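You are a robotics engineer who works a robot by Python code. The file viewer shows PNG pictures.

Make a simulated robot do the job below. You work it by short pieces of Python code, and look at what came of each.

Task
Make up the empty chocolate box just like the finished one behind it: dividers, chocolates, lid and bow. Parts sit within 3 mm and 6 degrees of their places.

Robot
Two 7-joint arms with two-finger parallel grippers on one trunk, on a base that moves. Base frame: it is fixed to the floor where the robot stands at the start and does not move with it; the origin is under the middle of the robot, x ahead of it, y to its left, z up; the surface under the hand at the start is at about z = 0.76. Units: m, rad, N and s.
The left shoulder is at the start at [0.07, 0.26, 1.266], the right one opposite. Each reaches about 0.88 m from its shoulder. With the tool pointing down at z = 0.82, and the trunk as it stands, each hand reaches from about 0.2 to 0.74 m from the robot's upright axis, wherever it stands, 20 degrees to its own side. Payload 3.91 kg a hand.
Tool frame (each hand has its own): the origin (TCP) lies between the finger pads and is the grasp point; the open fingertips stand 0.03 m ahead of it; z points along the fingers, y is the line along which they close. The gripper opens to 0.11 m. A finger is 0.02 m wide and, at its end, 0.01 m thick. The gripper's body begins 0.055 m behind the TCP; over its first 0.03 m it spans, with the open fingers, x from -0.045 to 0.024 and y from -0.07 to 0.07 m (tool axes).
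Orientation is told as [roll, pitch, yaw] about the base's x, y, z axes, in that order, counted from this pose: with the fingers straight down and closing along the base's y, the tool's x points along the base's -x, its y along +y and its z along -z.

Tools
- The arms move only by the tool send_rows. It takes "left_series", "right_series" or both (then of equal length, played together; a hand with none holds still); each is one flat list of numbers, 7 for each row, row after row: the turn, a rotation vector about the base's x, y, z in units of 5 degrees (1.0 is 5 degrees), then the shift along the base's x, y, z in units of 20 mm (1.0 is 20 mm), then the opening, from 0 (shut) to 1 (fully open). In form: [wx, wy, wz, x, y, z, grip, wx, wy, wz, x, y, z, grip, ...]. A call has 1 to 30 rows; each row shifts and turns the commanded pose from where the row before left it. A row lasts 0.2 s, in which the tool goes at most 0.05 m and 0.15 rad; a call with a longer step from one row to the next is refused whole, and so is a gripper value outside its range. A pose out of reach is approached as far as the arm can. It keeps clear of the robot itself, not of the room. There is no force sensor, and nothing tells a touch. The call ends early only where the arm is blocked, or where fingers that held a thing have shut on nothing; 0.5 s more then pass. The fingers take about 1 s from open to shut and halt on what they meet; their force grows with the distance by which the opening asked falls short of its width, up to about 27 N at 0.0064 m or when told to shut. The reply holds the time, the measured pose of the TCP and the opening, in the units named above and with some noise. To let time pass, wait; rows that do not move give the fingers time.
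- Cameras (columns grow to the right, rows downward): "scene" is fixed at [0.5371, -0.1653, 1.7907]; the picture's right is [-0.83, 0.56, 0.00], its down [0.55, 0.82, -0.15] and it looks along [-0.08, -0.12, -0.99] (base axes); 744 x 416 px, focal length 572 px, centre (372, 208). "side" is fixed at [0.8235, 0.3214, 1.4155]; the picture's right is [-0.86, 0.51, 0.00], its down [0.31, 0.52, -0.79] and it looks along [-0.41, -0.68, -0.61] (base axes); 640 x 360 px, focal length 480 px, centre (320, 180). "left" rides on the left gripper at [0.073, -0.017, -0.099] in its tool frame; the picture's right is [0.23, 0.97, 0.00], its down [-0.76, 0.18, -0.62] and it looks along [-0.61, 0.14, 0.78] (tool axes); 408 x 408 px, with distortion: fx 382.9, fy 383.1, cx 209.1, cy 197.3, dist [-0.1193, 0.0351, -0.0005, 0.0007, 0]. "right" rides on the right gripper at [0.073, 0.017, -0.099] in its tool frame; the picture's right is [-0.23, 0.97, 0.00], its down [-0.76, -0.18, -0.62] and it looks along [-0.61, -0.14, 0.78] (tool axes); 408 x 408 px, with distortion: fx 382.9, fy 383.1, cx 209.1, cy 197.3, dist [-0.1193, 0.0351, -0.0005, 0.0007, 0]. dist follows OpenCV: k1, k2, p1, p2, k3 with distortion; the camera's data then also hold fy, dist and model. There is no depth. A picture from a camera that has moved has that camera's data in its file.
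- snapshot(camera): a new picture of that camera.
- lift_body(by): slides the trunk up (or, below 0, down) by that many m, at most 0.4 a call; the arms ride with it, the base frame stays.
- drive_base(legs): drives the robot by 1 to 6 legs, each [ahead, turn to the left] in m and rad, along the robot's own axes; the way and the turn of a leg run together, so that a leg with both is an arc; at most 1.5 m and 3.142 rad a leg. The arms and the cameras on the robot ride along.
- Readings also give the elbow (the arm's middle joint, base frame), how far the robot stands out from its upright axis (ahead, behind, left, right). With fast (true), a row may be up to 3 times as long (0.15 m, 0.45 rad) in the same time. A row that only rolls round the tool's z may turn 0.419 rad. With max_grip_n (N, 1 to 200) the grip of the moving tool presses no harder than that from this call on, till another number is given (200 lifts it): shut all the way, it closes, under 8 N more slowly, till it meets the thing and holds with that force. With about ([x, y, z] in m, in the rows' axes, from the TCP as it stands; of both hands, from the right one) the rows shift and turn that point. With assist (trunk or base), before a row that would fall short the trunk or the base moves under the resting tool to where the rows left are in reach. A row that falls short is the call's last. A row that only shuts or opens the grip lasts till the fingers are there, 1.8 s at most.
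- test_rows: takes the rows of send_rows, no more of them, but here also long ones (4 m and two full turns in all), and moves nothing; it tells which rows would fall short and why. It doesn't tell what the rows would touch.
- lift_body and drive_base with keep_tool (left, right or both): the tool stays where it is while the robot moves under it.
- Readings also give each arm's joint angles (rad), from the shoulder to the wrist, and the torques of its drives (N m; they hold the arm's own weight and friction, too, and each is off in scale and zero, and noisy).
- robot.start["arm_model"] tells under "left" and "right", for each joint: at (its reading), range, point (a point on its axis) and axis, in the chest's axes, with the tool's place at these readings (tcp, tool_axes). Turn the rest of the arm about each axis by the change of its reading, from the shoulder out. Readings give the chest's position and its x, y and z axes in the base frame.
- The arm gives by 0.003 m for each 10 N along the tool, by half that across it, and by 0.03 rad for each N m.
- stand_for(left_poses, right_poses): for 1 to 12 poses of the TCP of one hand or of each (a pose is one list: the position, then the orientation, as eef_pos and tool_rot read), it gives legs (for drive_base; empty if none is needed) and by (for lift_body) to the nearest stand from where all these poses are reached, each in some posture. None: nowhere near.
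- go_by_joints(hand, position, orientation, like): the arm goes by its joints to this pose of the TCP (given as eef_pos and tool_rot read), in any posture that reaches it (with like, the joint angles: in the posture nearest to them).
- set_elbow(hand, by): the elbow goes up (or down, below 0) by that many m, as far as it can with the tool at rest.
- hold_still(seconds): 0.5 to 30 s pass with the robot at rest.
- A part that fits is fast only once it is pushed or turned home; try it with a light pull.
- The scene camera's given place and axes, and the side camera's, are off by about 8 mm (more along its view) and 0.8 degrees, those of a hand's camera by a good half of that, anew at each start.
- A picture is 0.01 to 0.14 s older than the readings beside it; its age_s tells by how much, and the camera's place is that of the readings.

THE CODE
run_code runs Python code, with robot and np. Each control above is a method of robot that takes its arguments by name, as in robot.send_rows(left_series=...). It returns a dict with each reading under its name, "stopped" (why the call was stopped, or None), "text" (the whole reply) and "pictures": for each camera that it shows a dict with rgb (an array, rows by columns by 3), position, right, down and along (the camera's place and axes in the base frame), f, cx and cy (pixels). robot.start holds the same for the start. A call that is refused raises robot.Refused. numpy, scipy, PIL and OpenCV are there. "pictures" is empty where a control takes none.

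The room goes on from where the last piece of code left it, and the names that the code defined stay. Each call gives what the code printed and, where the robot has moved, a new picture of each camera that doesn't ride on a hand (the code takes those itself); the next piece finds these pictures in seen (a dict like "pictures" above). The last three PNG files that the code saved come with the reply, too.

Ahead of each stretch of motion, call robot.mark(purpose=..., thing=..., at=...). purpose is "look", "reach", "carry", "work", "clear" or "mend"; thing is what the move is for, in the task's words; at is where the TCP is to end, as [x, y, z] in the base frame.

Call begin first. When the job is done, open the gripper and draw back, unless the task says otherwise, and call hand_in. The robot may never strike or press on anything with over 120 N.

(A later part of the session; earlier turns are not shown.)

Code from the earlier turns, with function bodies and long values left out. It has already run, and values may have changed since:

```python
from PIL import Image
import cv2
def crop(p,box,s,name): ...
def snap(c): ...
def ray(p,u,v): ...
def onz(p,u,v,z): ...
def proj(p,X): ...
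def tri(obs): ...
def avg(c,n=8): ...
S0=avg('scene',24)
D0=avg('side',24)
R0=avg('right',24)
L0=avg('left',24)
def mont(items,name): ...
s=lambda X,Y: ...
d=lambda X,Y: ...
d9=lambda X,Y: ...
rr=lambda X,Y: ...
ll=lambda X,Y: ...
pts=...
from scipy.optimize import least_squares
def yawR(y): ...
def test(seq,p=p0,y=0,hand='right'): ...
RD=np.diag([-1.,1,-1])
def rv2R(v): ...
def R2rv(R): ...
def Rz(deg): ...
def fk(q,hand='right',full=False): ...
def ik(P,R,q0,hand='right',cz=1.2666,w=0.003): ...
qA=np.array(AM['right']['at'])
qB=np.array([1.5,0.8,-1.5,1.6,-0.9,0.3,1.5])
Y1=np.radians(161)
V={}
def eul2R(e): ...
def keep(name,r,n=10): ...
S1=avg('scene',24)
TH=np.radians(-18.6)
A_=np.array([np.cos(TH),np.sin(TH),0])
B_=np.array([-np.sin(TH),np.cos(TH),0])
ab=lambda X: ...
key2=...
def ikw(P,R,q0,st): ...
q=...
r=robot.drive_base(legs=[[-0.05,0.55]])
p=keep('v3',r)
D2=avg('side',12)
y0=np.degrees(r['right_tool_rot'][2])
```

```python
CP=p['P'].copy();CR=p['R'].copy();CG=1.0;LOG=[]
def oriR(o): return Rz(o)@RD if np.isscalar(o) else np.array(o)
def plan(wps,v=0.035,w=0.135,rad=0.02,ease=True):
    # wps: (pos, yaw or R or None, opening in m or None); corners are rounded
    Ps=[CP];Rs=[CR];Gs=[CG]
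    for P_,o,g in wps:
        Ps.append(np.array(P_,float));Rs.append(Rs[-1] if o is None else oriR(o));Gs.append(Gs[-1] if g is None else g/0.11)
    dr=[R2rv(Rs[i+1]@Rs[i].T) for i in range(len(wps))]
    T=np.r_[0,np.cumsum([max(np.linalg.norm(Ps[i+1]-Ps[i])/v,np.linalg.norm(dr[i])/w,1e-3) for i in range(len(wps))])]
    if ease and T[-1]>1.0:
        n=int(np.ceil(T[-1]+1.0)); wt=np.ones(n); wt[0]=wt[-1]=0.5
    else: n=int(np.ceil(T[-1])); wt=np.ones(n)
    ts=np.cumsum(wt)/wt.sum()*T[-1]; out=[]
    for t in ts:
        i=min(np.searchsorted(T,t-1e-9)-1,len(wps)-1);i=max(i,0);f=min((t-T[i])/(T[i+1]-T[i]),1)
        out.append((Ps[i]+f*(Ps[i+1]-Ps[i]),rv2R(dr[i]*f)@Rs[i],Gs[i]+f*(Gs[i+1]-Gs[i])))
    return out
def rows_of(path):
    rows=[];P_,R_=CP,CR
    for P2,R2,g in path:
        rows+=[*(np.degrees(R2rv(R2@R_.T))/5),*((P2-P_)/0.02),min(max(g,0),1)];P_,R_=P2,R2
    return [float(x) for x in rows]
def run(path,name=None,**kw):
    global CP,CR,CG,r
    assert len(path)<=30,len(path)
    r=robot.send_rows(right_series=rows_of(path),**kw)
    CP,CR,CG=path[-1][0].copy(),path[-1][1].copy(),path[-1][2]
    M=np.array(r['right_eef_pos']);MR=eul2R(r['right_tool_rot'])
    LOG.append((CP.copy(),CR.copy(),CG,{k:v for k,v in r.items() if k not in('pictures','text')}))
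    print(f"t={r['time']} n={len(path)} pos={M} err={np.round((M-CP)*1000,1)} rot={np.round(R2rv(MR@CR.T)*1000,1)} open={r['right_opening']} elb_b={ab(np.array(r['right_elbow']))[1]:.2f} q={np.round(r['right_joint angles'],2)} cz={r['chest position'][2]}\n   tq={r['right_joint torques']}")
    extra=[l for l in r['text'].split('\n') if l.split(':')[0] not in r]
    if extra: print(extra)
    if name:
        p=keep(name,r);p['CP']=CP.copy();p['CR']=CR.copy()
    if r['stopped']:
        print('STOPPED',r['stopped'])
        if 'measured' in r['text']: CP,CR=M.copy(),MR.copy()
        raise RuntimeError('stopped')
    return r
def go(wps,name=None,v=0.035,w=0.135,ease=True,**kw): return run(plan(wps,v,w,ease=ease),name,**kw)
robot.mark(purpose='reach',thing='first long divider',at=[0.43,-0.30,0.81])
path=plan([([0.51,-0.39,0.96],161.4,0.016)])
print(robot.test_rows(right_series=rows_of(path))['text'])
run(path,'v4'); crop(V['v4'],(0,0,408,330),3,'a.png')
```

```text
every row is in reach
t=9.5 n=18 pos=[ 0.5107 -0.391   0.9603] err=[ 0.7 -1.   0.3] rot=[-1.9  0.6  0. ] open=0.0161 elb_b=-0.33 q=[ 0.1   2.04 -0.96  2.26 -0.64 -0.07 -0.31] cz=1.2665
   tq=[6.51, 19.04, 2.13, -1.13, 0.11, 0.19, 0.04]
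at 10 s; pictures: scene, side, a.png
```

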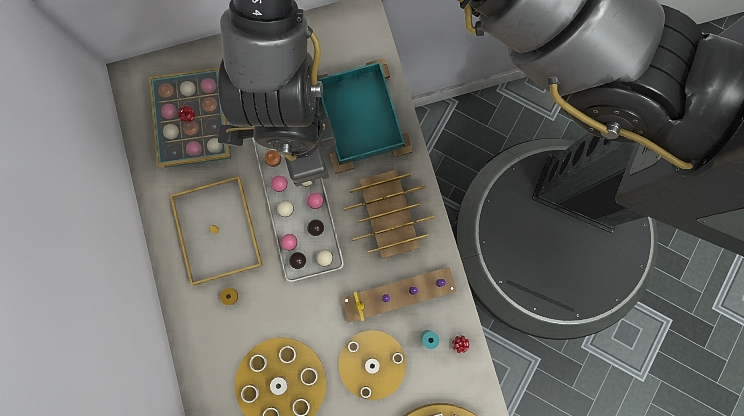

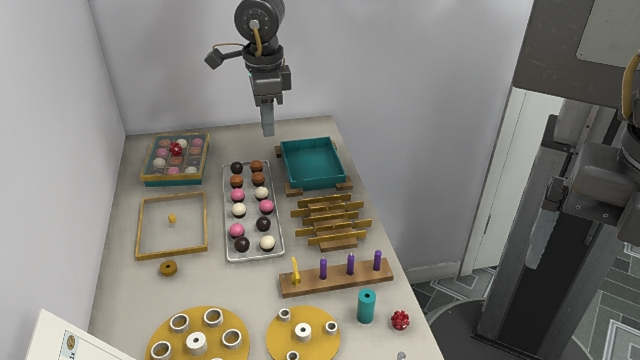

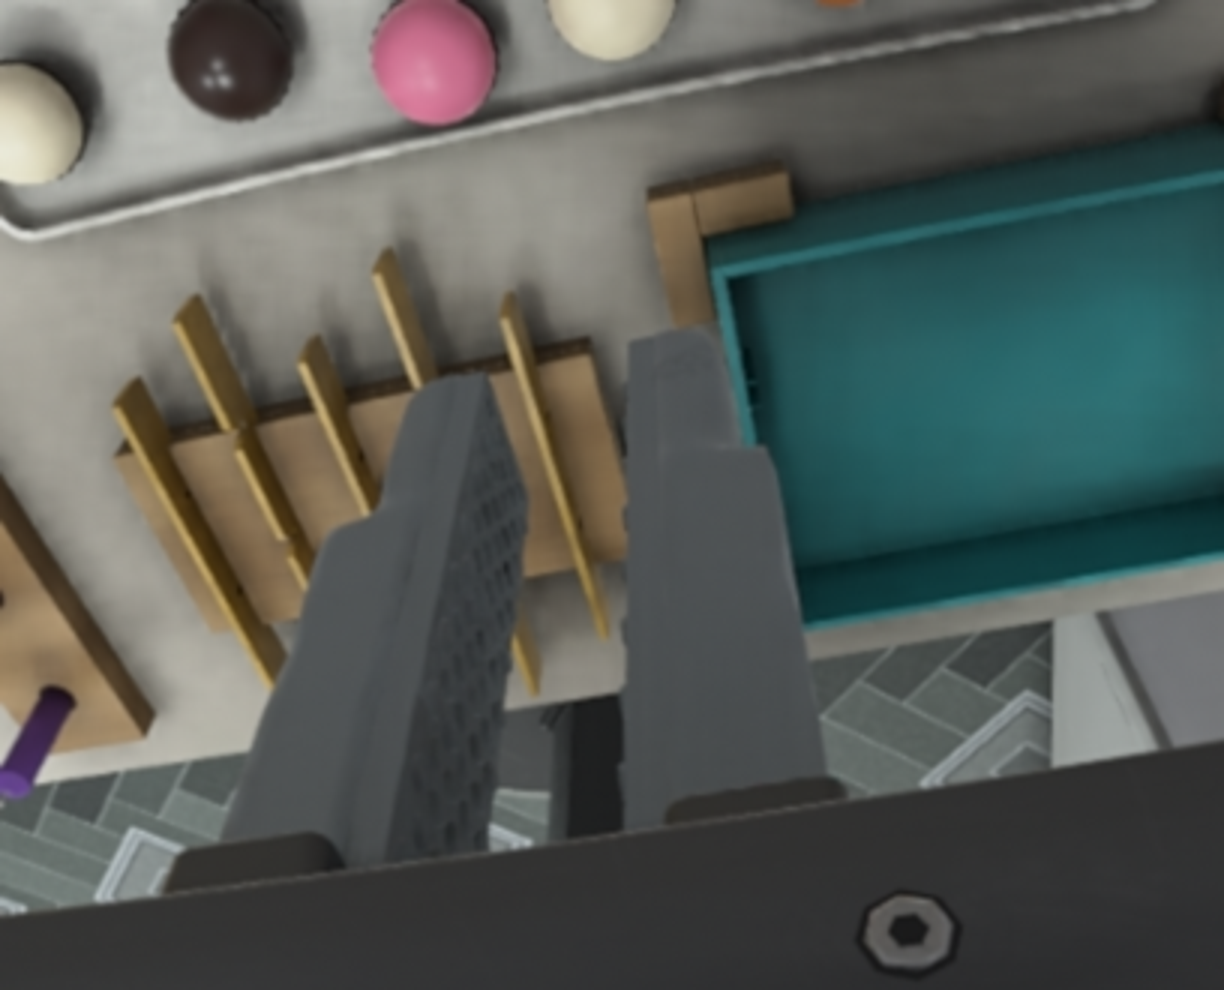

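```python
R0['P']=np.array(robot.start['right_eef_pos']);R0['R']=eul2R(robot.start['right_tool_rot']);R0['open']=0.11;V['v0']=R0
def ortho(M): u,_,vt=np.linalg.svd(M); return u@vt
HEt=np.mean([p['R'].T@(p['position']-p['P']) for p in V.values()],0)
HER=ortho(np.mean([p['R'].T@np.array([p['right'],p['down'],p['along']]).T for p in V.values()],0))
for p in V.values(): print(p['R'].T@(p['position']-p['P']))
FIX={'S':S1,'D':D0}
C={'S':np.zeros(6),'D':np.zeros(6),'H':np.zeros(6)}
def toolpose(n,C=None):
    C=globals()['C'] if C is None else C
    p=V[n];e=C.get(n,np.zeros(6)); return p['P']+e[:3],rv2R(e[3:])@p['R']
def cam(n,C=None,img=None):
    C=globals()['C'] if C is None else C
    if n in FIX:
        p=FIX[n];e=C[n];M=rv2R(e[3:])@ortho(np.array([p['right'],p['down'],p['along']]).T);pos=p['position']+e[:3]
    else:
        p=V[n];P_,R_=toolpose(n,C);h=C['H'];pos=P_+R_@(HEt+h[:3]);M=R_@rv2R(h[3:])@HER
    o={k:p[k] for k in('f','cx','cy','fy','dist','rgb') if k in p};o.update(position=pos,right=M[:,0],down=M[:,1],along=M[:,2])
    if img is not None:o['rgb']=img['rgb']
    return o
OB={}
for k,o in pts.items():
    if k in('finbow','bow'):continue
    OB[k]=[({id(S0):'S',id(D0):'D',id(R0):'v0'}[id(p)],u,v) for p,u,v in o if p is not L0]
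def add(n,sc,dd):
    for k,(X,Y) in dd.items(): OB.setdefault(k,[]).append((n,X/sc,Y/sc))
add('v2',3,{'fin nr':(275,268),'fin fr':(241,531),'fin fl':(608,619),'fin nl':(707,384),'lid nr':(795,366),'lid fr':(725,599),'lid fl':(1051,643),'stud':(943,536),'pink1':(937,226),'white1':(996,96),'dark1':(667,157),'pink2':(1117,108)})
add('v3',2,{'lid fl':(132,177),'washer':(244,144),'hub':(761,88),'hub2':(523,272)})
add('v4',3,{'box far-left':(714,269),'d1 far':(505,306),'d1 near':(603,639),'d2 far':(378,268),'d2 near':(533,696),'d3 far':(304,362),'d4 far':(179,320),'d5 far':(118,405),'pink2':(433,62),'dark2':(229,58)})
add('S',1,{'pink2':s(741,602)[1:],'dark2':s(743,710)[1:],'hub2':(278.8,386)});add('D',1,{'pink2':d(585,383)[1:],'dark2':d(573,453)[1:]})
def solve(par,resf,**kw):
    ks=list(par);sz=[len(par[k]) for k in ks];ix=np.r_[0,np.cumsum(sz)]
    un=lambda x:{k:x[ix[i]:ix[i+1]] for i,k in enumerate(ks)}
    so=least_squares(lambda x:resf(un(x)),np.concatenate([np.array(par[k],float) for k in ks]),x_scale='jac',loss='soft_l1',f_scale=1.5,max_nfev=kw.get('n',30))
    cov=np.linalg.pinv(so.jac.T@so.jac); return un(so.x),un(np.sqrt(np.diag(cov))),so
def priors(Q):
    o=[]
    for k in Q:
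        if k in FIX:o.append(Q[k]/np.r_[[0.008]*3,[0.012]*3])
        elif k=='H':o.append(Q[k]/np.r_[[0.004]*3,[0.007]*3])
        elif k in V:o.append(Q[k]/np.r_[[0.0005]*3,[0.001]*3])
    return o
def ptres(Q,cs,sig=0.6):
    by={}
    for k,ob in OB.items():
        for n,u,v in ob: by.setdefault(n,[]).append((Q['X'+k],(u,v)))
    return [((proj(cs[n],np.array([a for a,b in l]))-np.array([b for a,b in l]))/sig).ravel() for n,l in by.items()]
def res1(Q):
    cs={n:cam(n,Q) for n in list(FIX)+list(V)}
    return np.concatenate(priors(Q)+ptres(Q,cs))
par=dict(C);par.update({n:np.zeros(6) for n in V});par.update({'X'+k:tri([(cam(n),u,v) for n,u,v in ob])[0] for k,ob in OB.items()})
C,SD,so=solve(par,res1);print(np.sqrt(np.mean(so.fun**2)))
for k in C:
    if k[0]=='X':print(k,C[k],ab(C[k]),np.round(SD[k]*1000,1))
    else:print(k,np.round(C[k]*1000,1),np.round(SD[k]*1000,1))
for n,o in[('v4',0.008),('v2',0.055)]:
    P_,R_=toolpose(n);print(proj(cam(n),[P_+R_@[x,y,0.03] for y in(-o,o) for x in(0.01,-0.01)])*3)
```

```text
[ 0.0746  0.0148 -0.0981]
[ 0.0742  0.016  -0.0989]
[ 0.0722  0.0147 -0.0988]
[ 0.0736  0.018  -0.0996]
[ 0.0731  0.0169 -0.0994]
0.4417133078476973
S [ 2.9 -8.9 -9.   1.3 -5.6 -9. ] [5.8 5.5 4.4 5.6 5.7 3. ]
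D [-3.4 -1.7  1.7  8.   1.8  4.9] [4.1 3.7 4.6 4.5 4.4 3.1]
H [-4.7  6.3 -0.4  2.6  0.9 -5.3] [1.4 1.7 3.5 4.4 4.3 3.5]
v1 [-0.  0. -0.  0.  0. -0.] [0.5 0.5 0.5 1.  1.  1. ]
v2 [ 0.3 -0.2  0.3 -0.3 -0.5 -0.1] [0.5 0.4 0.5 1.  1.  0.9]
v3 [ 0.1  0.   0.   0.1 -0.1  0.1] [0.5 0.5 0.5 1.  1.  1. ]
v4 [-0.  -0.1  0.1 -0.1  0.  -0.1] [0.5 0.5 0.5 1.  1.  1. ]
v0 [-0.3  0.2 -0.3  0.2  0.7  0.2] [0.5 0.4 0.5 0.9 1.1 0.9]
Xbox far-right [ 0.4138 -0.5412  0.7949] [ 0.5648 -0.3809  0.7949] [0.8 0.9 4.6]
Xbox near-right [ 0.302  -0.5027  0.7943] [ 0.4466 -0.3801  0.7943] [1.7 2.  5.1]
Xbox near-left [ 0.3519 -0.356   0.7944] [ 0.4471 -0.2251  0.7944] [1.4 1.5 4.7]
Xbox far-left [ 0.4628 -0.394   0.7933] [ 0.5643 -0.2258  0.7933] [0.6 0.6 4. ]
Xlid nr [ 0.6284 -0.4771  0.7756] [ 0.7478 -0.2517  0.7756] [1.  0.9 4.3]
Xlid fr [ 0.7452 -0.5163  0.7774] [ 0.8709 -0.2516  0.7774] [1.3 1.2 4.4]
Xlid fl [ 0.797  -0.3614  0.7782] [ 0.8707 -0.0883  0.7782] [1.3 1.2 4.3]
Xlid nl [ 0.6788 -0.3224  0.7767] [ 0.7462 -0.0891  0.7767] [1.1 1.1 4.3]
Xstud [ 0.7119 -0.4196  0.7898] [ 0.8086 -0.1706  0.7898] [1.1 1.  4.2]
Xfin nr [ 0.5478 -0.6603  0.7961] [ 0.7298 -0.4511  0.7961] [1.1 1.4 4.6]
Xfin fr [ 0.6603 -0.7155  0.7966] [ 0.8541 -0.4675  0.7966] [1.5 1.8 4.7]
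Xfin fl [ 0.7321 -0.5691  0.7967] [ 0.8754 -0.3059  0.7967] [1.4 1.3 4.4]
Xfin nl [ 0.6196 -0.5131  0.7958] [ 0.7509 -0.2886  0.7958] [1.  0.9 4.3]
Xd1 far [ 0.4781 -0.3417  0.7845] [ 0.5621 -0.1713  0.7845] [0.6 0.7 4.1]
Xd1 near [ 0.3717 -0.3047  0.7876] [ 0.4495 -0.1702  0.7876] [1.1 0.9 4.1]
Xd2 far [ 0.5044 -0.3208  0.7853] [ 0.5804 -0.1431  0.7853] [0.6 0.7 4. ]
Xd2 near [ 0.3628 -0.2718  0.787 ] [ 0.4305 -0.1418  0.787 ] [1.1 1.  4.1]
Xd3 far [ 0.4949 -0.2881  0.7871] [ 0.561  -0.1152  0.7871] [0.7 0.8 4. ]
Xd3 near [ 0.3897 -0.2516  0.7877] [ 0.4496 -0.1141  0.7877] [1.3 1.3 4.5]
Xd4 far [ 0.5219 -0.2676  0.7863] [ 0.58   -0.0872  0.7863] [0.7 0.9 4. ]
Xd4 near [ 0.38   -0.2192  0.7869] [ 0.43   -0.0866  0.7869] [1.4 1.3 4.5]
Xd5 far [ 0.5128 -0.2354  0.7872] [ 0.5611 -0.0595  0.7872] [0.8 1.  4. ]
Xd5 near [ 0.4076 -0.1985  0.7883] [ 0.4497 -0.0582  0.7883] [1.3 1.3 4.5]
Xpink1 [ 0.5731 -0.4241  0.7833] [ 0.6785 -0.2191  0.7833] [0.8 0.7 4.2]
Xwhite1 [ 0.5282 -0.4046  0.7836] [ 0.6297 -0.215   0.7836] [0.7 0.7 4.1]
Xwhite2 [ 0.5895 -0.3801  0.7837] [ 0.6799 -0.1722  0.7837] [0.8 0.8 4.2]
Xdark1 [ 0.5363 -0.5175  0.7805] [ 0.6733 -0.3195  0.7805] [0.8 0.7 4.3]
Xwasher [ 0.755  -0.3081  0.778 ] [ 0.8138 -0.0512  0.778 ] [1.1 1.1 4.3]
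Xteal [ 0.5091 -0.054   0.8169] [0.4997 0.1112 0.8169] [1.4 1.5 4.3]
Xhub [ 0.6151 -0.0709  0.7844] [0.6056 0.1289 0.7844] [1.1 1.3 4.2]
Xpink2 [ 0.5373 -0.3623  0.7837] [ 0.6248 -0.172   0.7837] [0.5 0.7 4.1]
Xhub2 [ 0.7634 -0.1331  0.7865] [0.766  0.1173 0.7865] [1.9 1.6 5.5]
Xdark2 [ 0.5636 -0.3218  0.7808] [ 0.6368 -0.1252  0.7808] [0.7 0.8 4.1]
[[495.8309 345.5665]
 [538.7015 478.0803]
 [621.754  318.9228]
 [655.7577 455.5198]]
[[ 155.7881  421.4804]
 [ 219.6192  541.2249]
 [1010.1428  241.677 ]
 [1014.9475  388.2981]]
at 10 s; pictures: none, as the robot has not moved
```

```python
mont([(V['v4'],(125,95,255,185),10)],'a.png')
mont([(V['v3'],(10,135,80,200),10),(V['v3'],(330,75,400,150),10)],'b.png')
D4=avg('side',12);S4=avg('scene',8)
def overlay(c,box,s,segs=(),points=(),col=(255,0,0)):
    im=Image.fromarray(c['rgb']).crop(box);im=np.array(im.resize((int(im.width*s),int(im.height*s)),Image.BICUBIC))
    for a,b in segs:
        uv=(proj(c,np.linspace(a,b,8))-box[:2])*s-0.5
        if np.abs(uv).max()<1e4: cv2.polylines(im,[np.round(uv*16).astype(np.int32)],False,col,1,cv2.LINE_AA,4)
    for X in points:
        uv=(proj(c,X)[0]-box[:2])*s-0.5; cv2.circle(im,tuple(int(x) for x in np.round(uv*16)),40,col,-1,cv2.LINE_AA,4)
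    return im
def hcat(ims,name):
    H=max(i.shape[0] for i in ims);Image.fromarray(np.hstack([np.pad(i,((0,H-i.shape[0]),(0,4),(0,0))) for i in ims])).save(name)
def fingsegs(n):
    P_,R_=toolpose(n);o=V[n]['open']/2;sg=[]
    for sy in(-1,1):
        c=[P_+R_@[x,sy*y,0.03] for x,y in[(.01,o),(.01,o+.01),(-.01,o+.01),(-.01,o)]]
        sg+=[(c[i],c[(i+1)%4]) for i in range(4)]+[(k,k-R_[:,2]*0.02) for k in c]
    return sg
hcat([overlay(cam('D',img=D2),(165,85,275,145),8,fingsegs('v3')),overlay(cam('D',img=D4),(245,90,290,150),8,fingsegs('v4'))],'c.png')
```

```text
at 10 s; pictures: a.png, b.png, c.png
```

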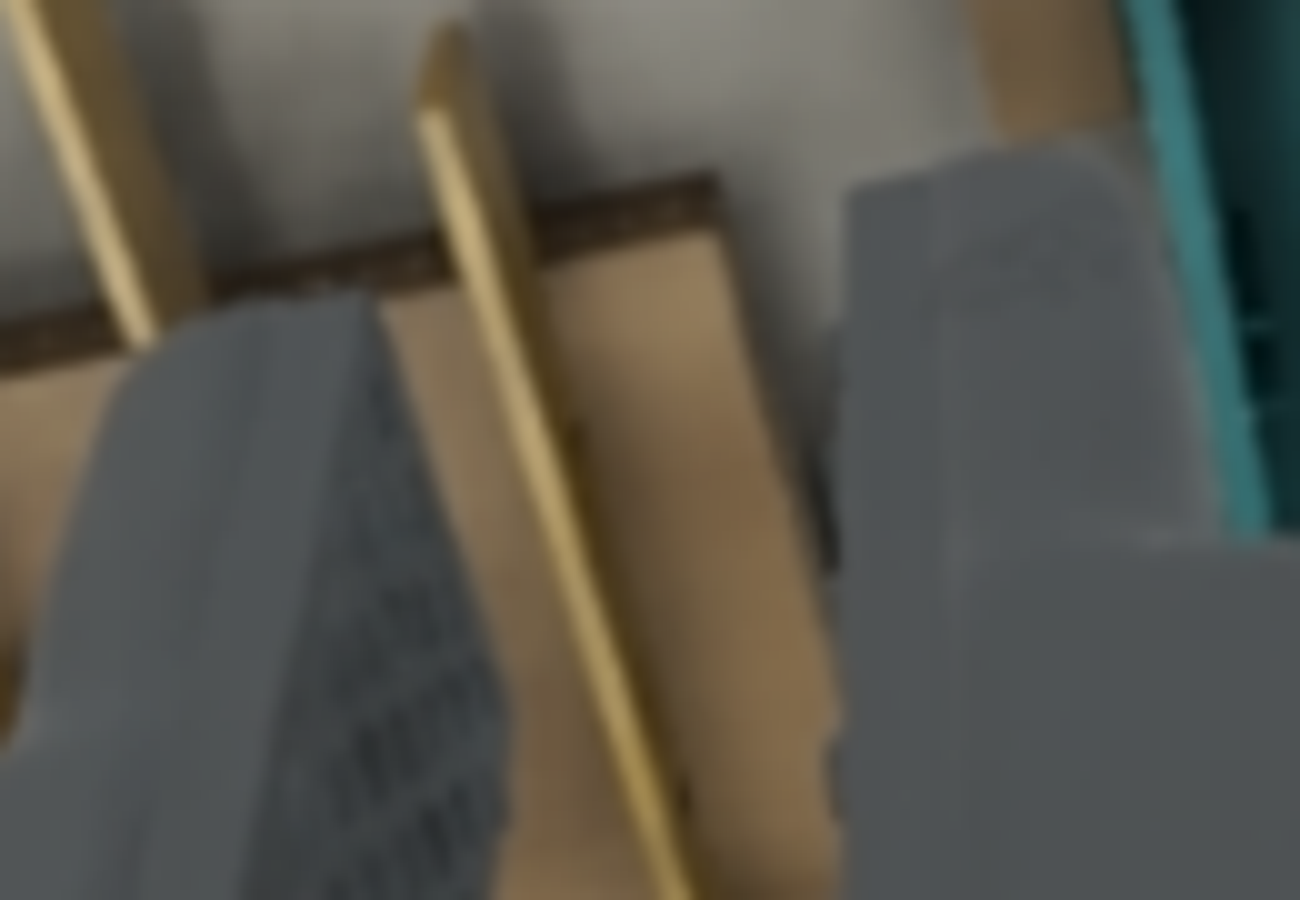

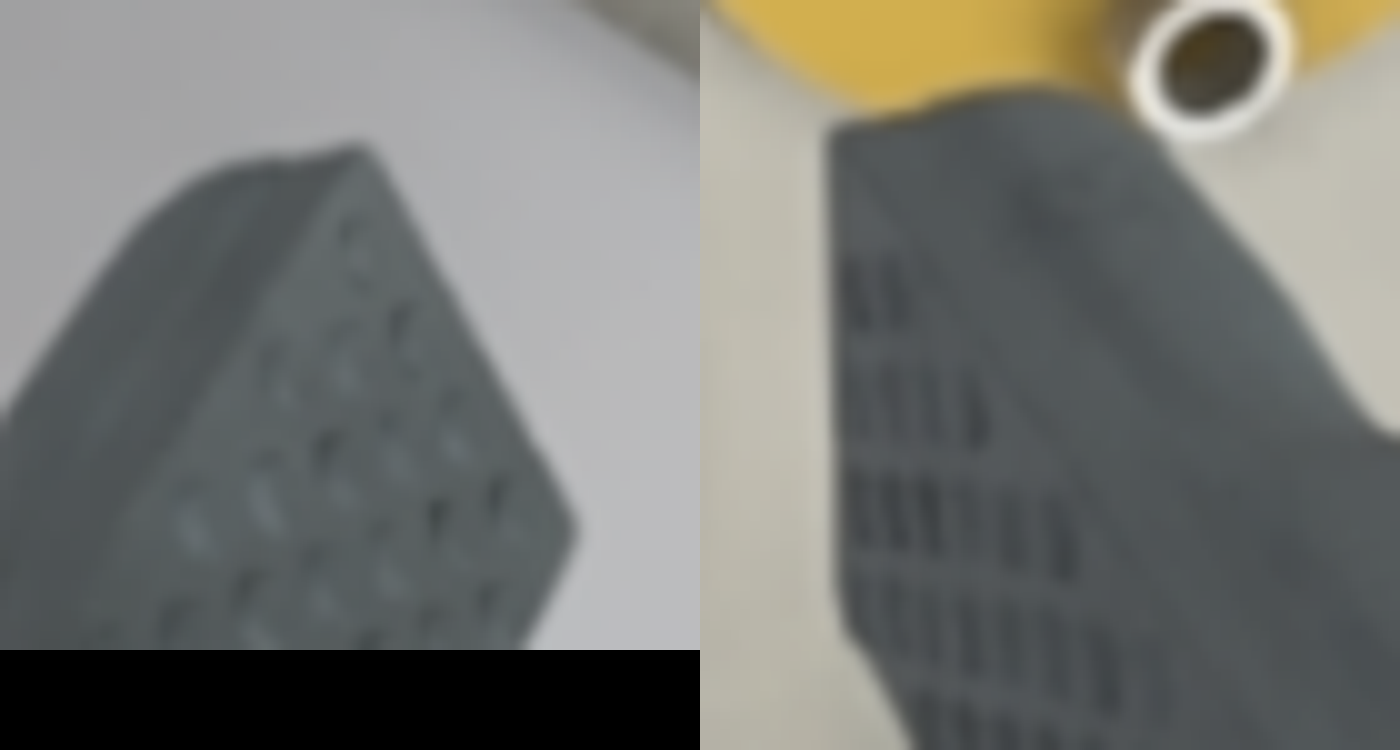

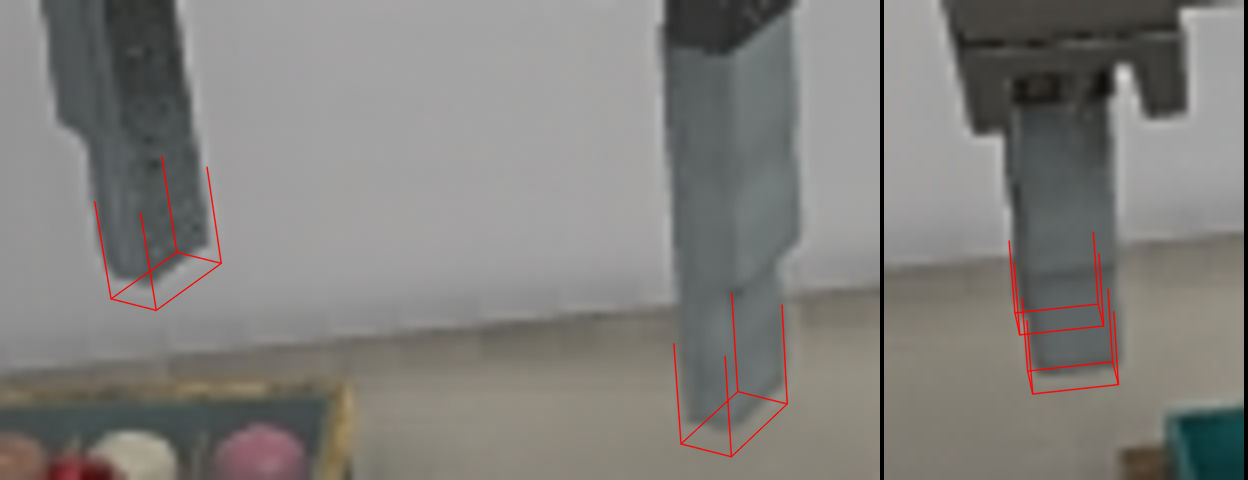

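```python
FO=[(0.0161,1,-1,162.3,124.0),(0.0161,-1,-1,176.5,166.5),(0.0161,1,1,209.6,113.6),(0.11,1,-1,46.8,148.8),(0.11,-1,-1,68.3,187.5),(0.11,1,1,342.6,87.8),(0.11,-1,1,344.0,137.5)]
HEt=np.array([0.073,0.017,-0.099])
def toolcam(Q=None,rgb=None):
    Q=C if Q is None else Q
    h=Q['H'];M=rv2R(h[3:])@HER;o={k:R0[k] for k in('f','cx','cy','fy','dist')};o.update(position=HEt+h[:3],right=M[:,0],down=M[:,1],along=M[:,2],rgb=rgb);return o
def fingres(Q):
    wx,dy,dz=Q['F'];X=np.array([[sx*wx,sy*(o/2+dy),0.03+dz] for o,sx,sy,u,v in FO])
    return [((proj(toolcam(Q),X)-np.array([f[3:] for f in FO]))/0.5).ravel(),np.array([(wx-0.0095)/0.001,dy/0.001,(dz+0.0005)/0.0004])]
def priors(Q):
    o=[]
    for k in Q:
        if k in FIX:o.append(Q[k]/np.r_[[0.008]*3,[0.012]*3])
        elif k=='H':o.append(Q[k]/np.r_[[0.004]*3,[0.007]*3])
        elif k=='O':o.append(Q[k]/np.r_[[0.001]*3,[0.002]*3])
        elif k in V:
            p=V[k]
            if 'e2' not in p:
                R2=ortho(np.array([p['right'],p['down'],p['along']]).T)@HER.T; p['e2']=np.r_[p['position']-R2@HEt-p['P'],R2rv(R2@p['R'].T)]
                if 'CP' in p: p['e3']=np.r_[p['CP']-p['P'],R2rv(p['CR']@p['R'].T)]
            sg=np.r_[[0.0006]*3,[0.0012]*3]
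            o+=[Q[k]/sg,(Q[k]-p['e2'])/sg]
            if 'e3' in p and not p.get('touch'): o.append((Q[k]-p['e3']-Q['O'])/np.r_[[0.0006]*3,[0.003]*3])
    return o
def res1(Q):
    cs={n:cam(n,Q) for n in list(FIX)+list(V)}
    return np.concatenate(priors(Q)+ptres(Q,cs)+fingres(Q))
C['F']=np.array([0.0095,0,0]);C['O']=np.zeros(6)
C,SD,so=solve(C,res1);print(np.sqrt(np.mean(so.fun**2)),np.round(so.fun[-17:],1))
for k in C:
    if k[0]=='X':
        if k[1] in 'bdps':print(k,C[k],np.round(SD[k]*1000,1))
    else:print(k,np.round(C[k]*1000,1),np.round(SD[k]*1000,1))
```

```text
0.5597443213587388 [-0.1 -0.7  0.3  0.9  0.3  0.4 -0.   0.1 -0.   0.7  0.1  0.2 -0.7 -2.9  0.2  0.8 -0.1]
S [  2.7  -9.3 -11.4   1.7  -6.1  -9. ] [5.8 5.5 3.2 5.6 5.7 2.4]
D [-2.7 -0.6 -1.   8.2  1.1  4.6] [3.9 3.4 3.7 4.1 4.2 2.7]
H [-3.4  5.6  4.1  3.6 -0.9 -6.4] [0.5 0.3 0.5 1.6 2.4 1.9]
v1 [-0.8 -1.1 -0.5  0.5  0.2 -0. ] [0.7 0.8 0.5 0.9 0.9 0.8]
v2 [ 0.  -0.5  0.4 -0.9 -1.3 -0.4] [0.4 0.5 0.4 1.  0.9 0.8]
v3 [ 0.8 -0.4 -0.1  0.1  0.3  0.7] [0.6 0.5 0.4 0.8 0.8 0.9]
v4 [ 0.1 -0.5  0.2  0.1 -0.4  0.1] [0.4 0.5 0.4 0.8 0.9 0.8]
v0 [-0.4 -0.1 -0.1  0.6  0.4 -0.6] [0.4 0.4 0.4 0.9 0.9 0.8]
Xbox far-right [ 0.4139 -0.5417  0.7905] [0.7 0.9 2.6]
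Xbox near-right [ 0.3018 -0.5033  0.7897] [1.6 1.9 3.4]
Xbox near-left [ 0.3518 -0.3563  0.7897] [1.4 1.4 2.9]
Xbox far-left [ 0.463  -0.3943  0.7886] [0.5 0.5 1.6]
Xstud [ 0.7126 -0.42    0.7855] [1.1 0.8 2. ]
Xd1 far [ 0.4783 -0.3419  0.7799] [0.5 0.6 1.8]
Xd1 near [ 0.3716 -0.305   0.783 ] [1.  0.8 1.8]
Xd2 far [ 0.5046 -0.321   0.7807] [0.5 0.7 1.6]
Xd2 near [ 0.3626 -0.2719  0.7825] [1.1 0.9 1.8]
Xd3 far [ 0.4951 -0.2883  0.7826] [0.6 0.8 1.7]
Xd3 near [ 0.3897 -0.2517  0.7831] [1.3 1.3 2.7]
Xd4 far [ 0.5221 -0.2677  0.7819] [0.6 0.9 1.7]
Xd4 near [ 0.3799 -0.2193  0.7822] [1.3 1.3 2.7]
Xd5 far [ 0.513  -0.2354  0.7828] [0.7 1.  1.6]
Xd5 near [ 0.4076 -0.1985  0.7836] [1.2 1.3 2.7]
Xpink1 [ 0.5735 -0.4245  0.7788] [0.7 0.6 1.9]
Xdark1 [ 0.5366 -0.5181  0.776 ] [0.8 0.7 2.2]
Xpink2 [ 0.5376 -0.3626  0.779 ] [0.5 0.6 1.8]
Xdark2 [ 0.5639 -0.322   0.7764] [0.6 0.7 1.8]
F [ 9.7  0.8 -0.5] [0.1 0.1 0.4]
O [ 0.6 -1.1  0.4 -0.5  0.1  0. ] [0.6 0.7 0.6 1.7 1.7 1.7]
at 10 s; pictures: none, as the robot has not moved
```

```python
OFF=np.array([0.0006,-0.0010,0.0003])
def go(wps,name=None,v=0.035,w=0.135,ease=True,**kw): return run(plan([(np.array(a)-OFF,b,c) for a,b,c in wps],v,w,ease=ease),name,**kw)
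robot.mark(purpose='reach',thing='first long divider',at=[0.4336,-0.2964,0.803])
go([([0.44,-0.303,0.865],161.1,0.014),([0.4336,-0.2964,0.835],161.1,0.014)],'v5')
crop(V['v5'],(0,0,408,330),3,'a.png')
D5=avg('side',12)
hcat([overlay(cam('D',img=D5),(270,130,390,260),8,fingsegs('v5'))],'b.png')
```

```text
t=11.3 n=7 pos=[ 0.4342 -0.2962  0.8349] err=[ 1.2 -0.8  0.2] rot=[0.  0.  5.3] open=0.0161 elb_b=-0.34 q=[-0.04  1.5  -0.8   2.35 -0.95 -0.61 -0.08] cz=1.2666
   tq=[5.62, 17.55, 2.04, 3.2, 0.07, 0.08, -0.02]
at 11 s; pictures: scene, side, a.png, b.png
```

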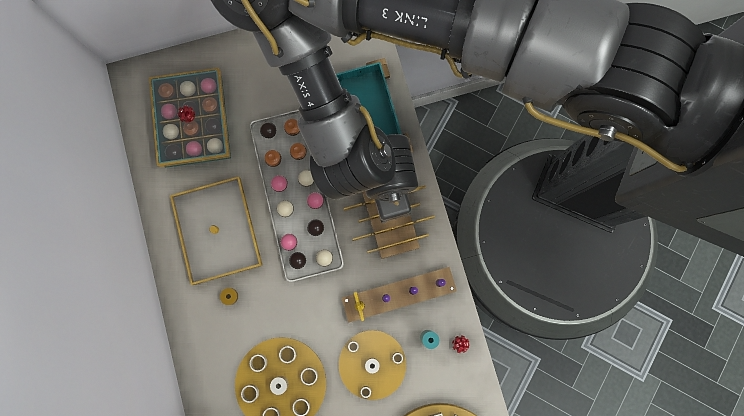

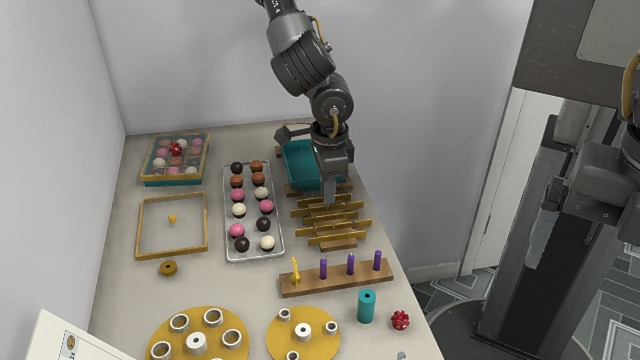

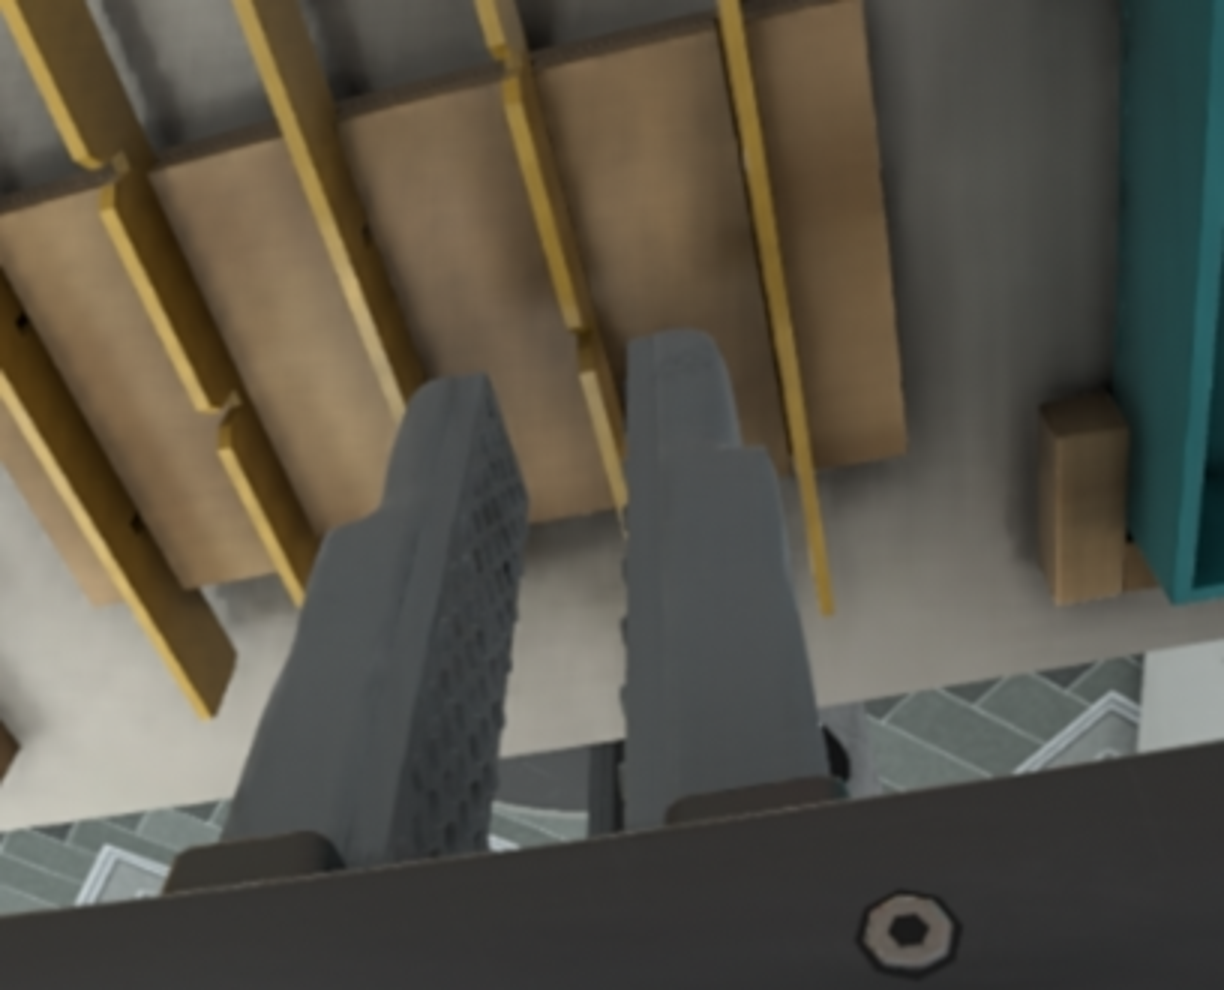

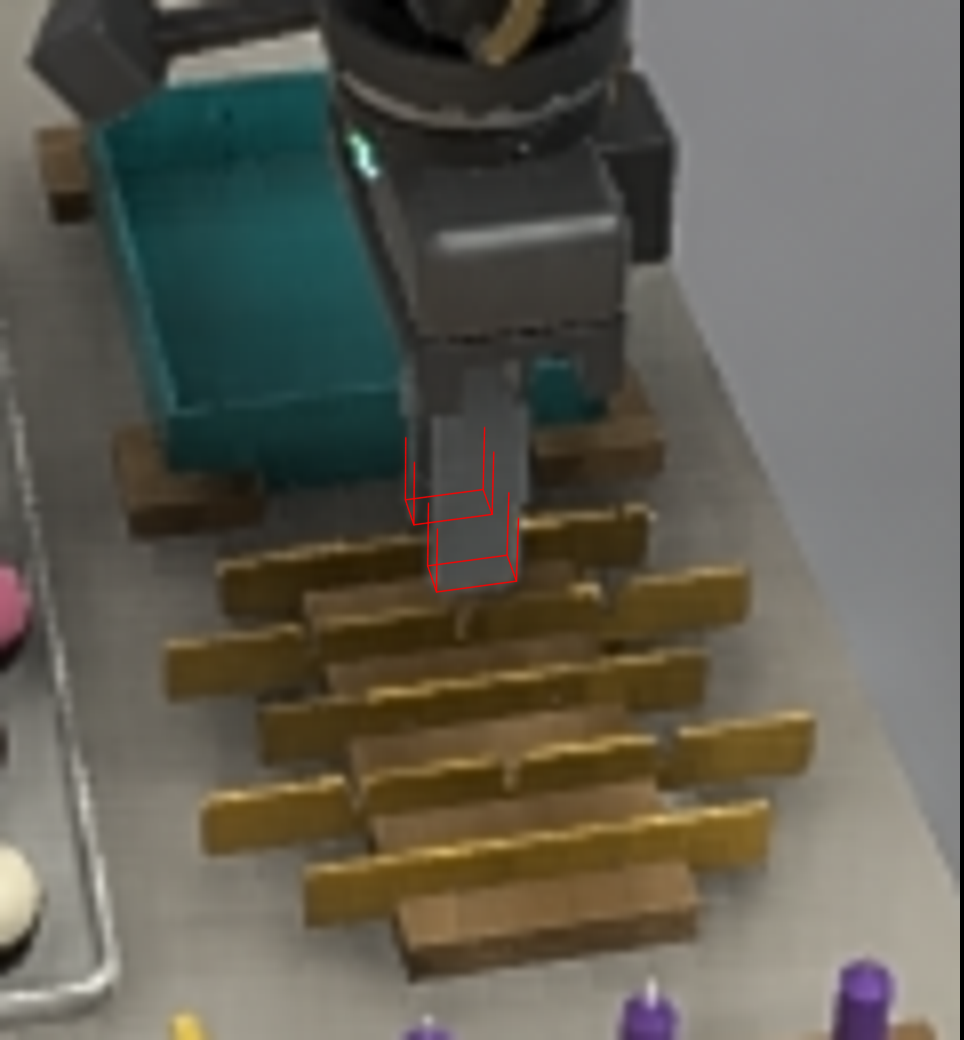

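```python
add('v5',3,{'d1 near':(827,615),'d5 near':(205,718),'box near-left':(1174,604),'d4 s1a':(82,161),'d4 s1b':(106,209),'d4 s2a':(204,409),'d4 s2b':(226,450),'rack nl':(93,604),'rack nr':(907,455),'d2 s1a':(496,46),'d2 s1b':(511,86),'d2 s2a':(573,328),'d2 s2b':(587,372)})
add('v4',3,{'d4 s1a':(224,430),'d4 s1b':(238,452),'d4 s2a':(279,539),'d4 s2b':(292,559),'rack nl':(214,631),'rack fl':(116,457),'rack fr':(590,354)})
add('S',1,{'rack nl':s(1158,790)[1:],'rack fl':s(1008,834)[1:],'rack fr':s(918,521)[1:],'rack nr':s(1066,477)[1:]})
add('D',1,{'rack nl':d9(876,1104)[1:],'rack fl':d9(549,1155)[1:]})
for k,ob in OB.items():
    if 'X'+k not in C: C['X'+k]=onz(cam(ob[0][0]),*ob[0][1:],0.78)
C['Z']=np.array([0.782,0.79,0.77,0.773,0.792]);C['BOX']=np.array([0.3827,-0.449,np.radians(-18.7),0.059,0.078])
def boxpt(a,b,z,Q=None):
    x,y,t,ha,hb=(C if Q is None else Q)['BOX'];return np.array([x+a*np.cos(t)-b*np.sin(t),y+a*np.sin(t)+b*np.cos(t),z])
def struct(Q):
    o=[]
    for k in Q:
        if k[0]!='X':continue
        for pre,i in[(('Xd1','Xd2','Xd3','Xd4','Xd5'),0),(('Xbox',),1),(('Xrack',),2),(('Xlid',),3),(('Xfin ',),4)]:
            if k.startswith(pre):o.append((Q[k][2]-Q['Z'][i])/0.0001)
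    ha,hb=Q['BOX'][3:]
    for k,a,b in[('far-right',1,-1),('far-left',1,1),('near-right',-1,-1),('near-left',-1,1)]:o+=list((Q['Xbox '+k]-boxpt(a*ha,b*hb,0,Q))[:2]/0.0001)
    return [np.array(o)]
def res1(Q):
    cs={n:cam(n,Q) for n in Q if n in FIX or n in V}
    return np.concatenate(priors(Q)+ptres(Q,cs)+struct(Q)+fingres(Q))
C['v5']=np.zeros(6)
C,SD,so=solve(C,res1);print(np.sqrt(np.mean(so.fun**2)))
for k in ['H','O','v4','v5','Z','BOX']:print(k,np.round(C[k]*1000,1),np.round(SD[k]*1000,1))
P_,R_=toolpose('v5')
for k in sorted(C):
    if k.startswith('Xd') and k[2] in '12345':print(k,C[k],np.round(R_.T@(C[k]-P_)*1000,1))
def onplane(c,u,v,P0,n):
    o,d_=ray(c,u,v);return o+d_*np.dot(P0-o,n)/np.dot(d_,n)
c5=cam('v5')
print('d5 bottom',onplane(c5,236/3,657/3,C['Xd5 near']-B_*0.0012,B_),'d4 slot bottom',onplane(c5,120/3,163/3,C['Xd4 s1a'],B_),onplane(c5,231/3,402/3,C['Xd4 s2a'],B_),'d5 slots',ab(onplane(c5,20/3,318/3,C['Xd5 near']-B_*0.0012,B_)),ab(onplane(c5,134/3,523/3,C['Xd5 near']-B_*0.0012,B_)))
print('table',onplane(c5,1118/3,200/3,C['Xbox near-left'],B_),onplane(c5,1114/3,370/3,C['Xbox near-left'],B_))
```

```text
0.5881133999992032
H [-3.5  5.6  4.2  3.8 -1.1 -5.5] [0.4 0.3 0.5 1.4 2.  1.8]
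O [ 0.8 -1.4 -0.  -0.6  0.2  1. ] [0.5 0.5 0.5 1.5 1.5 1.7]
v4 [ 0.2 -0.5  0.1  0.2 -0.5 -0. ] [0.4 0.4 0.4 0.8 0.8 0.8]
v5 [-0.3 -0.8 -0.7 -0.7  0.5  0.1] [0.4 0.4 0.5 0.9 0.9 0.8]
Z [782.4 790.3 771.4 773.5 793. ] [1.1 1.2 1.2 1.6 1.6]
BOX [ 382.2 -448.8 -326.1   59.6   77.7] [0.6 0.5 4.1 0.4 0.3]
Xd1 far [ 0.4786 -0.3423  0.7823] [56.8 28.6 51.9]
Xd1 near [ 0.3712 -0.305   0.7824] [-56.9  27.5  51.9]
Xd2 far [ 0.5049 -0.3214  0.7823] [75.1  0.4 51.8]
Xd2 near [ 0.3627 -0.2718  0.7824] [-75.6  -1.3  51.9]
Xd2 s1a [ 0.473  -0.3096  0.7824] [41.1 -0.6 51.8]
Xd2 s1b [ 0.4681 -0.3084  0.7824] [36.  -0.2 51.8]
Xd2 s2a [ 0.4366 -0.2971  0.7824] [ 2.6 -0.8 51.8]
Xd2 s2b [ 0.4298 -0.2951  0.7824] [-4.5 -0.6 51.9]
Xd3 far [ 0.4952 -0.2883  0.7824] [ 55.3 -27.9  51.8]
Xd3 near [ 0.3895 -0.2519  0.7824] [-56.5 -28.6  51.8]
Xd4 far [ 0.5223 -0.268   0.7824] [ 74.6 -55.8  51.8]
Xd4 near [ 0.3799 -0.2192  0.7824] [-76.  -56.6  51.8]
Xd4 s1a [ 0.4908 -0.2557  0.7824] [ 40.8 -57.4  51.8]
Xd4 s1b [ 0.4842 -0.2537  0.7824] [ 33.9 -57.1  51.8]
Xd4 s2a [ 0.4546 -0.2435  0.7824] [  2.6 -57.3  51.8]
Xd4 s2b [ 0.4474 -0.2415  0.7824] [ -4.9 -57.   51.8]
Xd5 far [ 0.5131 -0.2353  0.7824] [ 55.4 -83.8  51.8]
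Xd5 near [ 0.4076 -0.1979  0.7824] [-56.6 -85.7  51.8]
d5 bottom [ 0.4068 -0.1989  0.7658] d4 slot bottom [ 0.4874 -0.2545  0.7726] [ 0.4509 -0.2423  0.7734] d5 slots [ 0.5252 -0.0587  0.7716] [ 0.4864 -0.0587  0.7724]
table [ 0.4027 -0.3735  0.758 ] [ 0.3743 -0.364   0.758 ]
at 11 s; pictures: none, as the robot has not moved
```

```python
OFF=np.array([0.0008,-0.0014,-0.0001])
def grip(g,name=None,**kw): return run([(CP.copy(),CR.copy(),g/0.11)],name,**kw)
robot.mark(purpose='reach',thing='first long divider',at=[0.4335,-0.2964,0.8036])
go([([0.4335,-0.2964,0.8036],160.8,None)],v=0.02)
grip(0.0,'v6')
mont([(V['v5'],(20,160,110,250),7),(V['v5'],(10,30,100,160),7)],'a.png')
crop(V['v6'],(0,0,408,330),3,'b.png')
```

```text
t=12.3 n=3 pos=[ 0.4334 -0.2945  0.803 ] err=[ 0.7  0.5 -0.7] rot=[0.  0.  2.5] open=0.0161 elb_b=-0.34 q=[-0.07  1.43 -0.82  2.26 -0.89 -0.64 -0.17] cz=1.2665
   tq=[5.64, 18.17, 2.41, 2.53, 0.12, 0.17, 0.01]
t=13.1 n=1 pos=[ 0.4341 -0.2959  0.8041] err=[ 1.4 -0.9  0.4] rot=[-1.9  0.7  2.5] open=0.0014 elb_b=-0.34 q=[-0.07  1.44 -0.82  2.27 -0.9  -0.64 -0.16] cz=1.2665
   tq=[7.07, 17.68, 2.61, 2.58, 0.03, 0.18, 0.03]
at 13 s; pictures: scene, side, a.png, b.png
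```

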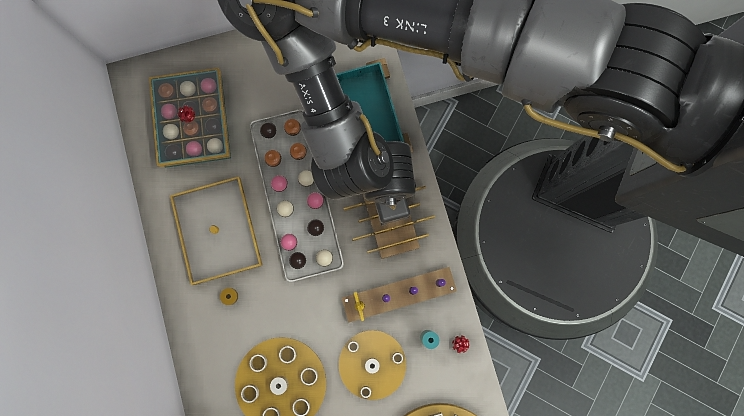

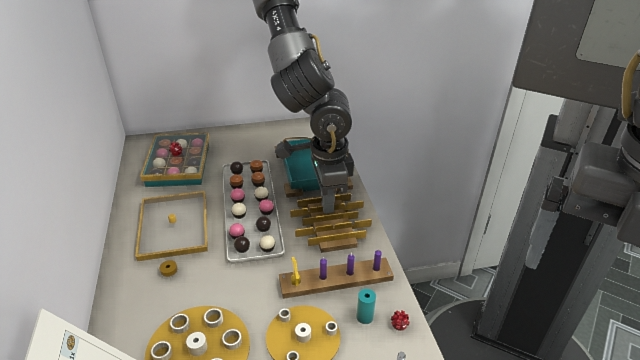

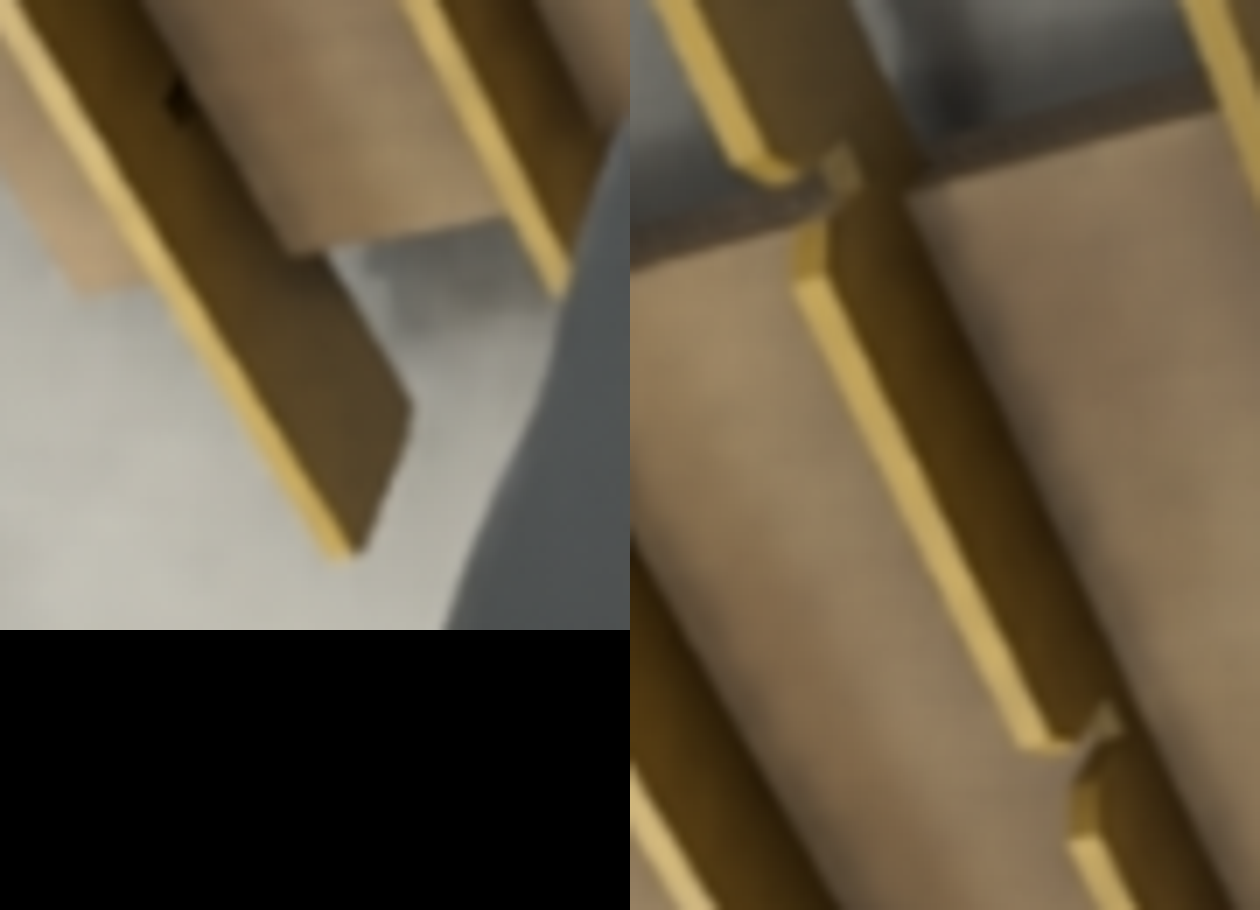

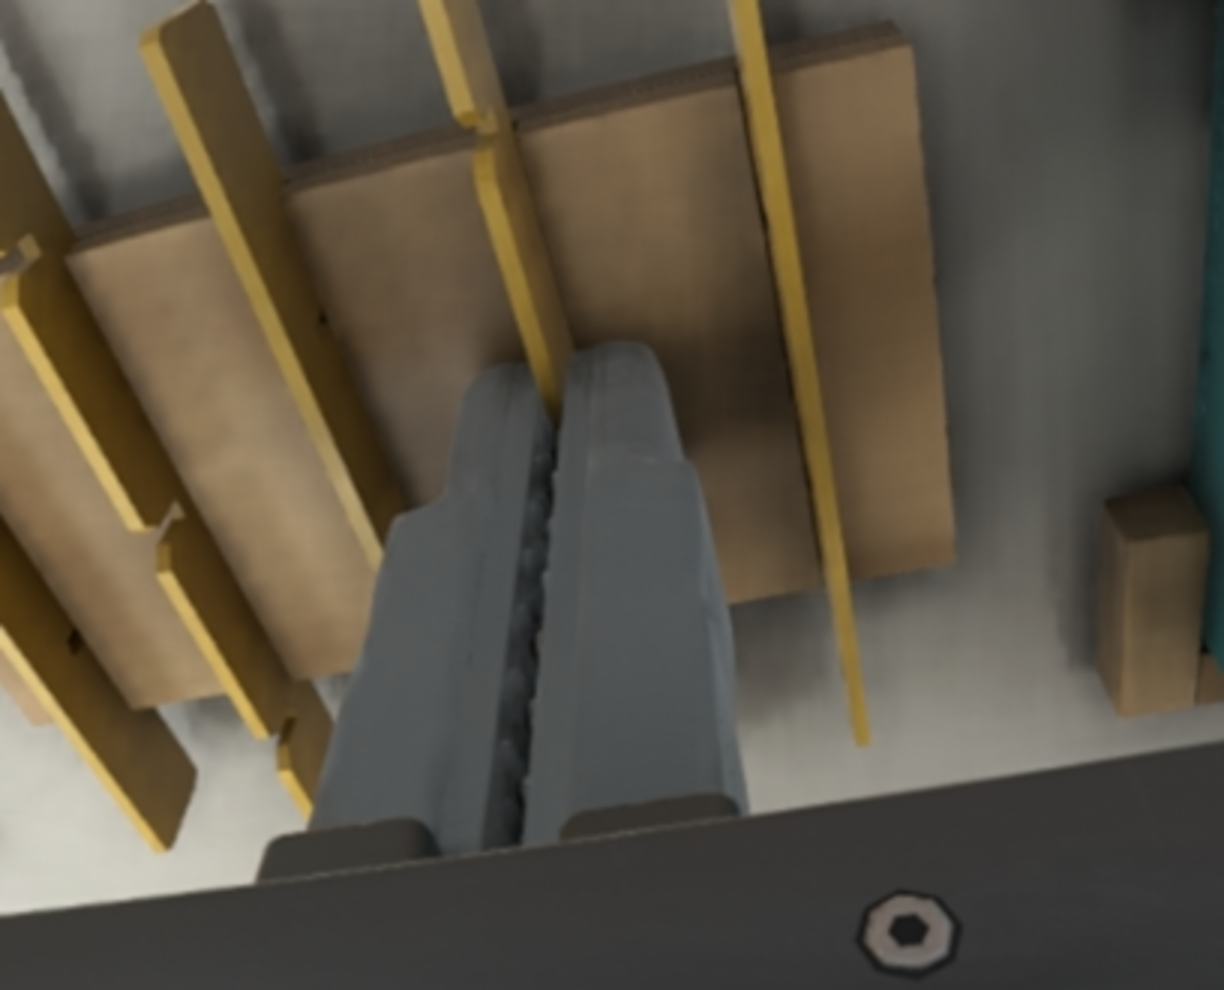

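```python
BY=np.degrees(C['BOX'][2]);T=boxpt(0.0192,0,0.842)
robot.mark(purpose='carry',thing='first long divider',at=[float(T[0]),float(T[1]),0.799])
go([([0.4335,-0.2964,0.835],None,None),([0.430,-0.312,0.853],155,None),(T+[0.003,0.015,0.008],BY+96,None),(T,BY+90,None)],'v7',v=0.028)
def boxsegs(z=None,t=0.0025):
    z=C['Z'][1] if z is None else z;ha,hb=C['BOX'][3:];sg=[]
    for dd in(0,t):
        c=[boxpt(a*(ha-dd),b*(hb-dd),z) for a,b in[(1,1),(1,-1),(-1,-1),(-1,1)]];sg+=[(c[i],c[(i+1)%4]) for i in range(4)]
    return sg
hcat([overlay(cam('v7'),(0,0,408,330),3,boxsegs())],'a.png')
D7=avg('side',12);S7=avg('scene',12)
mont([(D7,(270,110,370,210),8),(S7,(300,50,420,180),6)],'b.png')
```

```text
t=16.7 n=14 pos=[ 0.397  -0.4534  0.843 ] err=[-2.6  0.1  0.9] rot=[ 1.9 -0.6 -2.7] open=0.0014 elb_b=-0.34 q=[-0.21  1.84 -1.41  2.16  0.06 -0.32  0.91] cz=1.2665
   tq=[2.94, 20.79, -1.11, 0.77, -0.07, 0.15, 0.09]
at 17 s; pictures: scene, side, a.png, b.png
```

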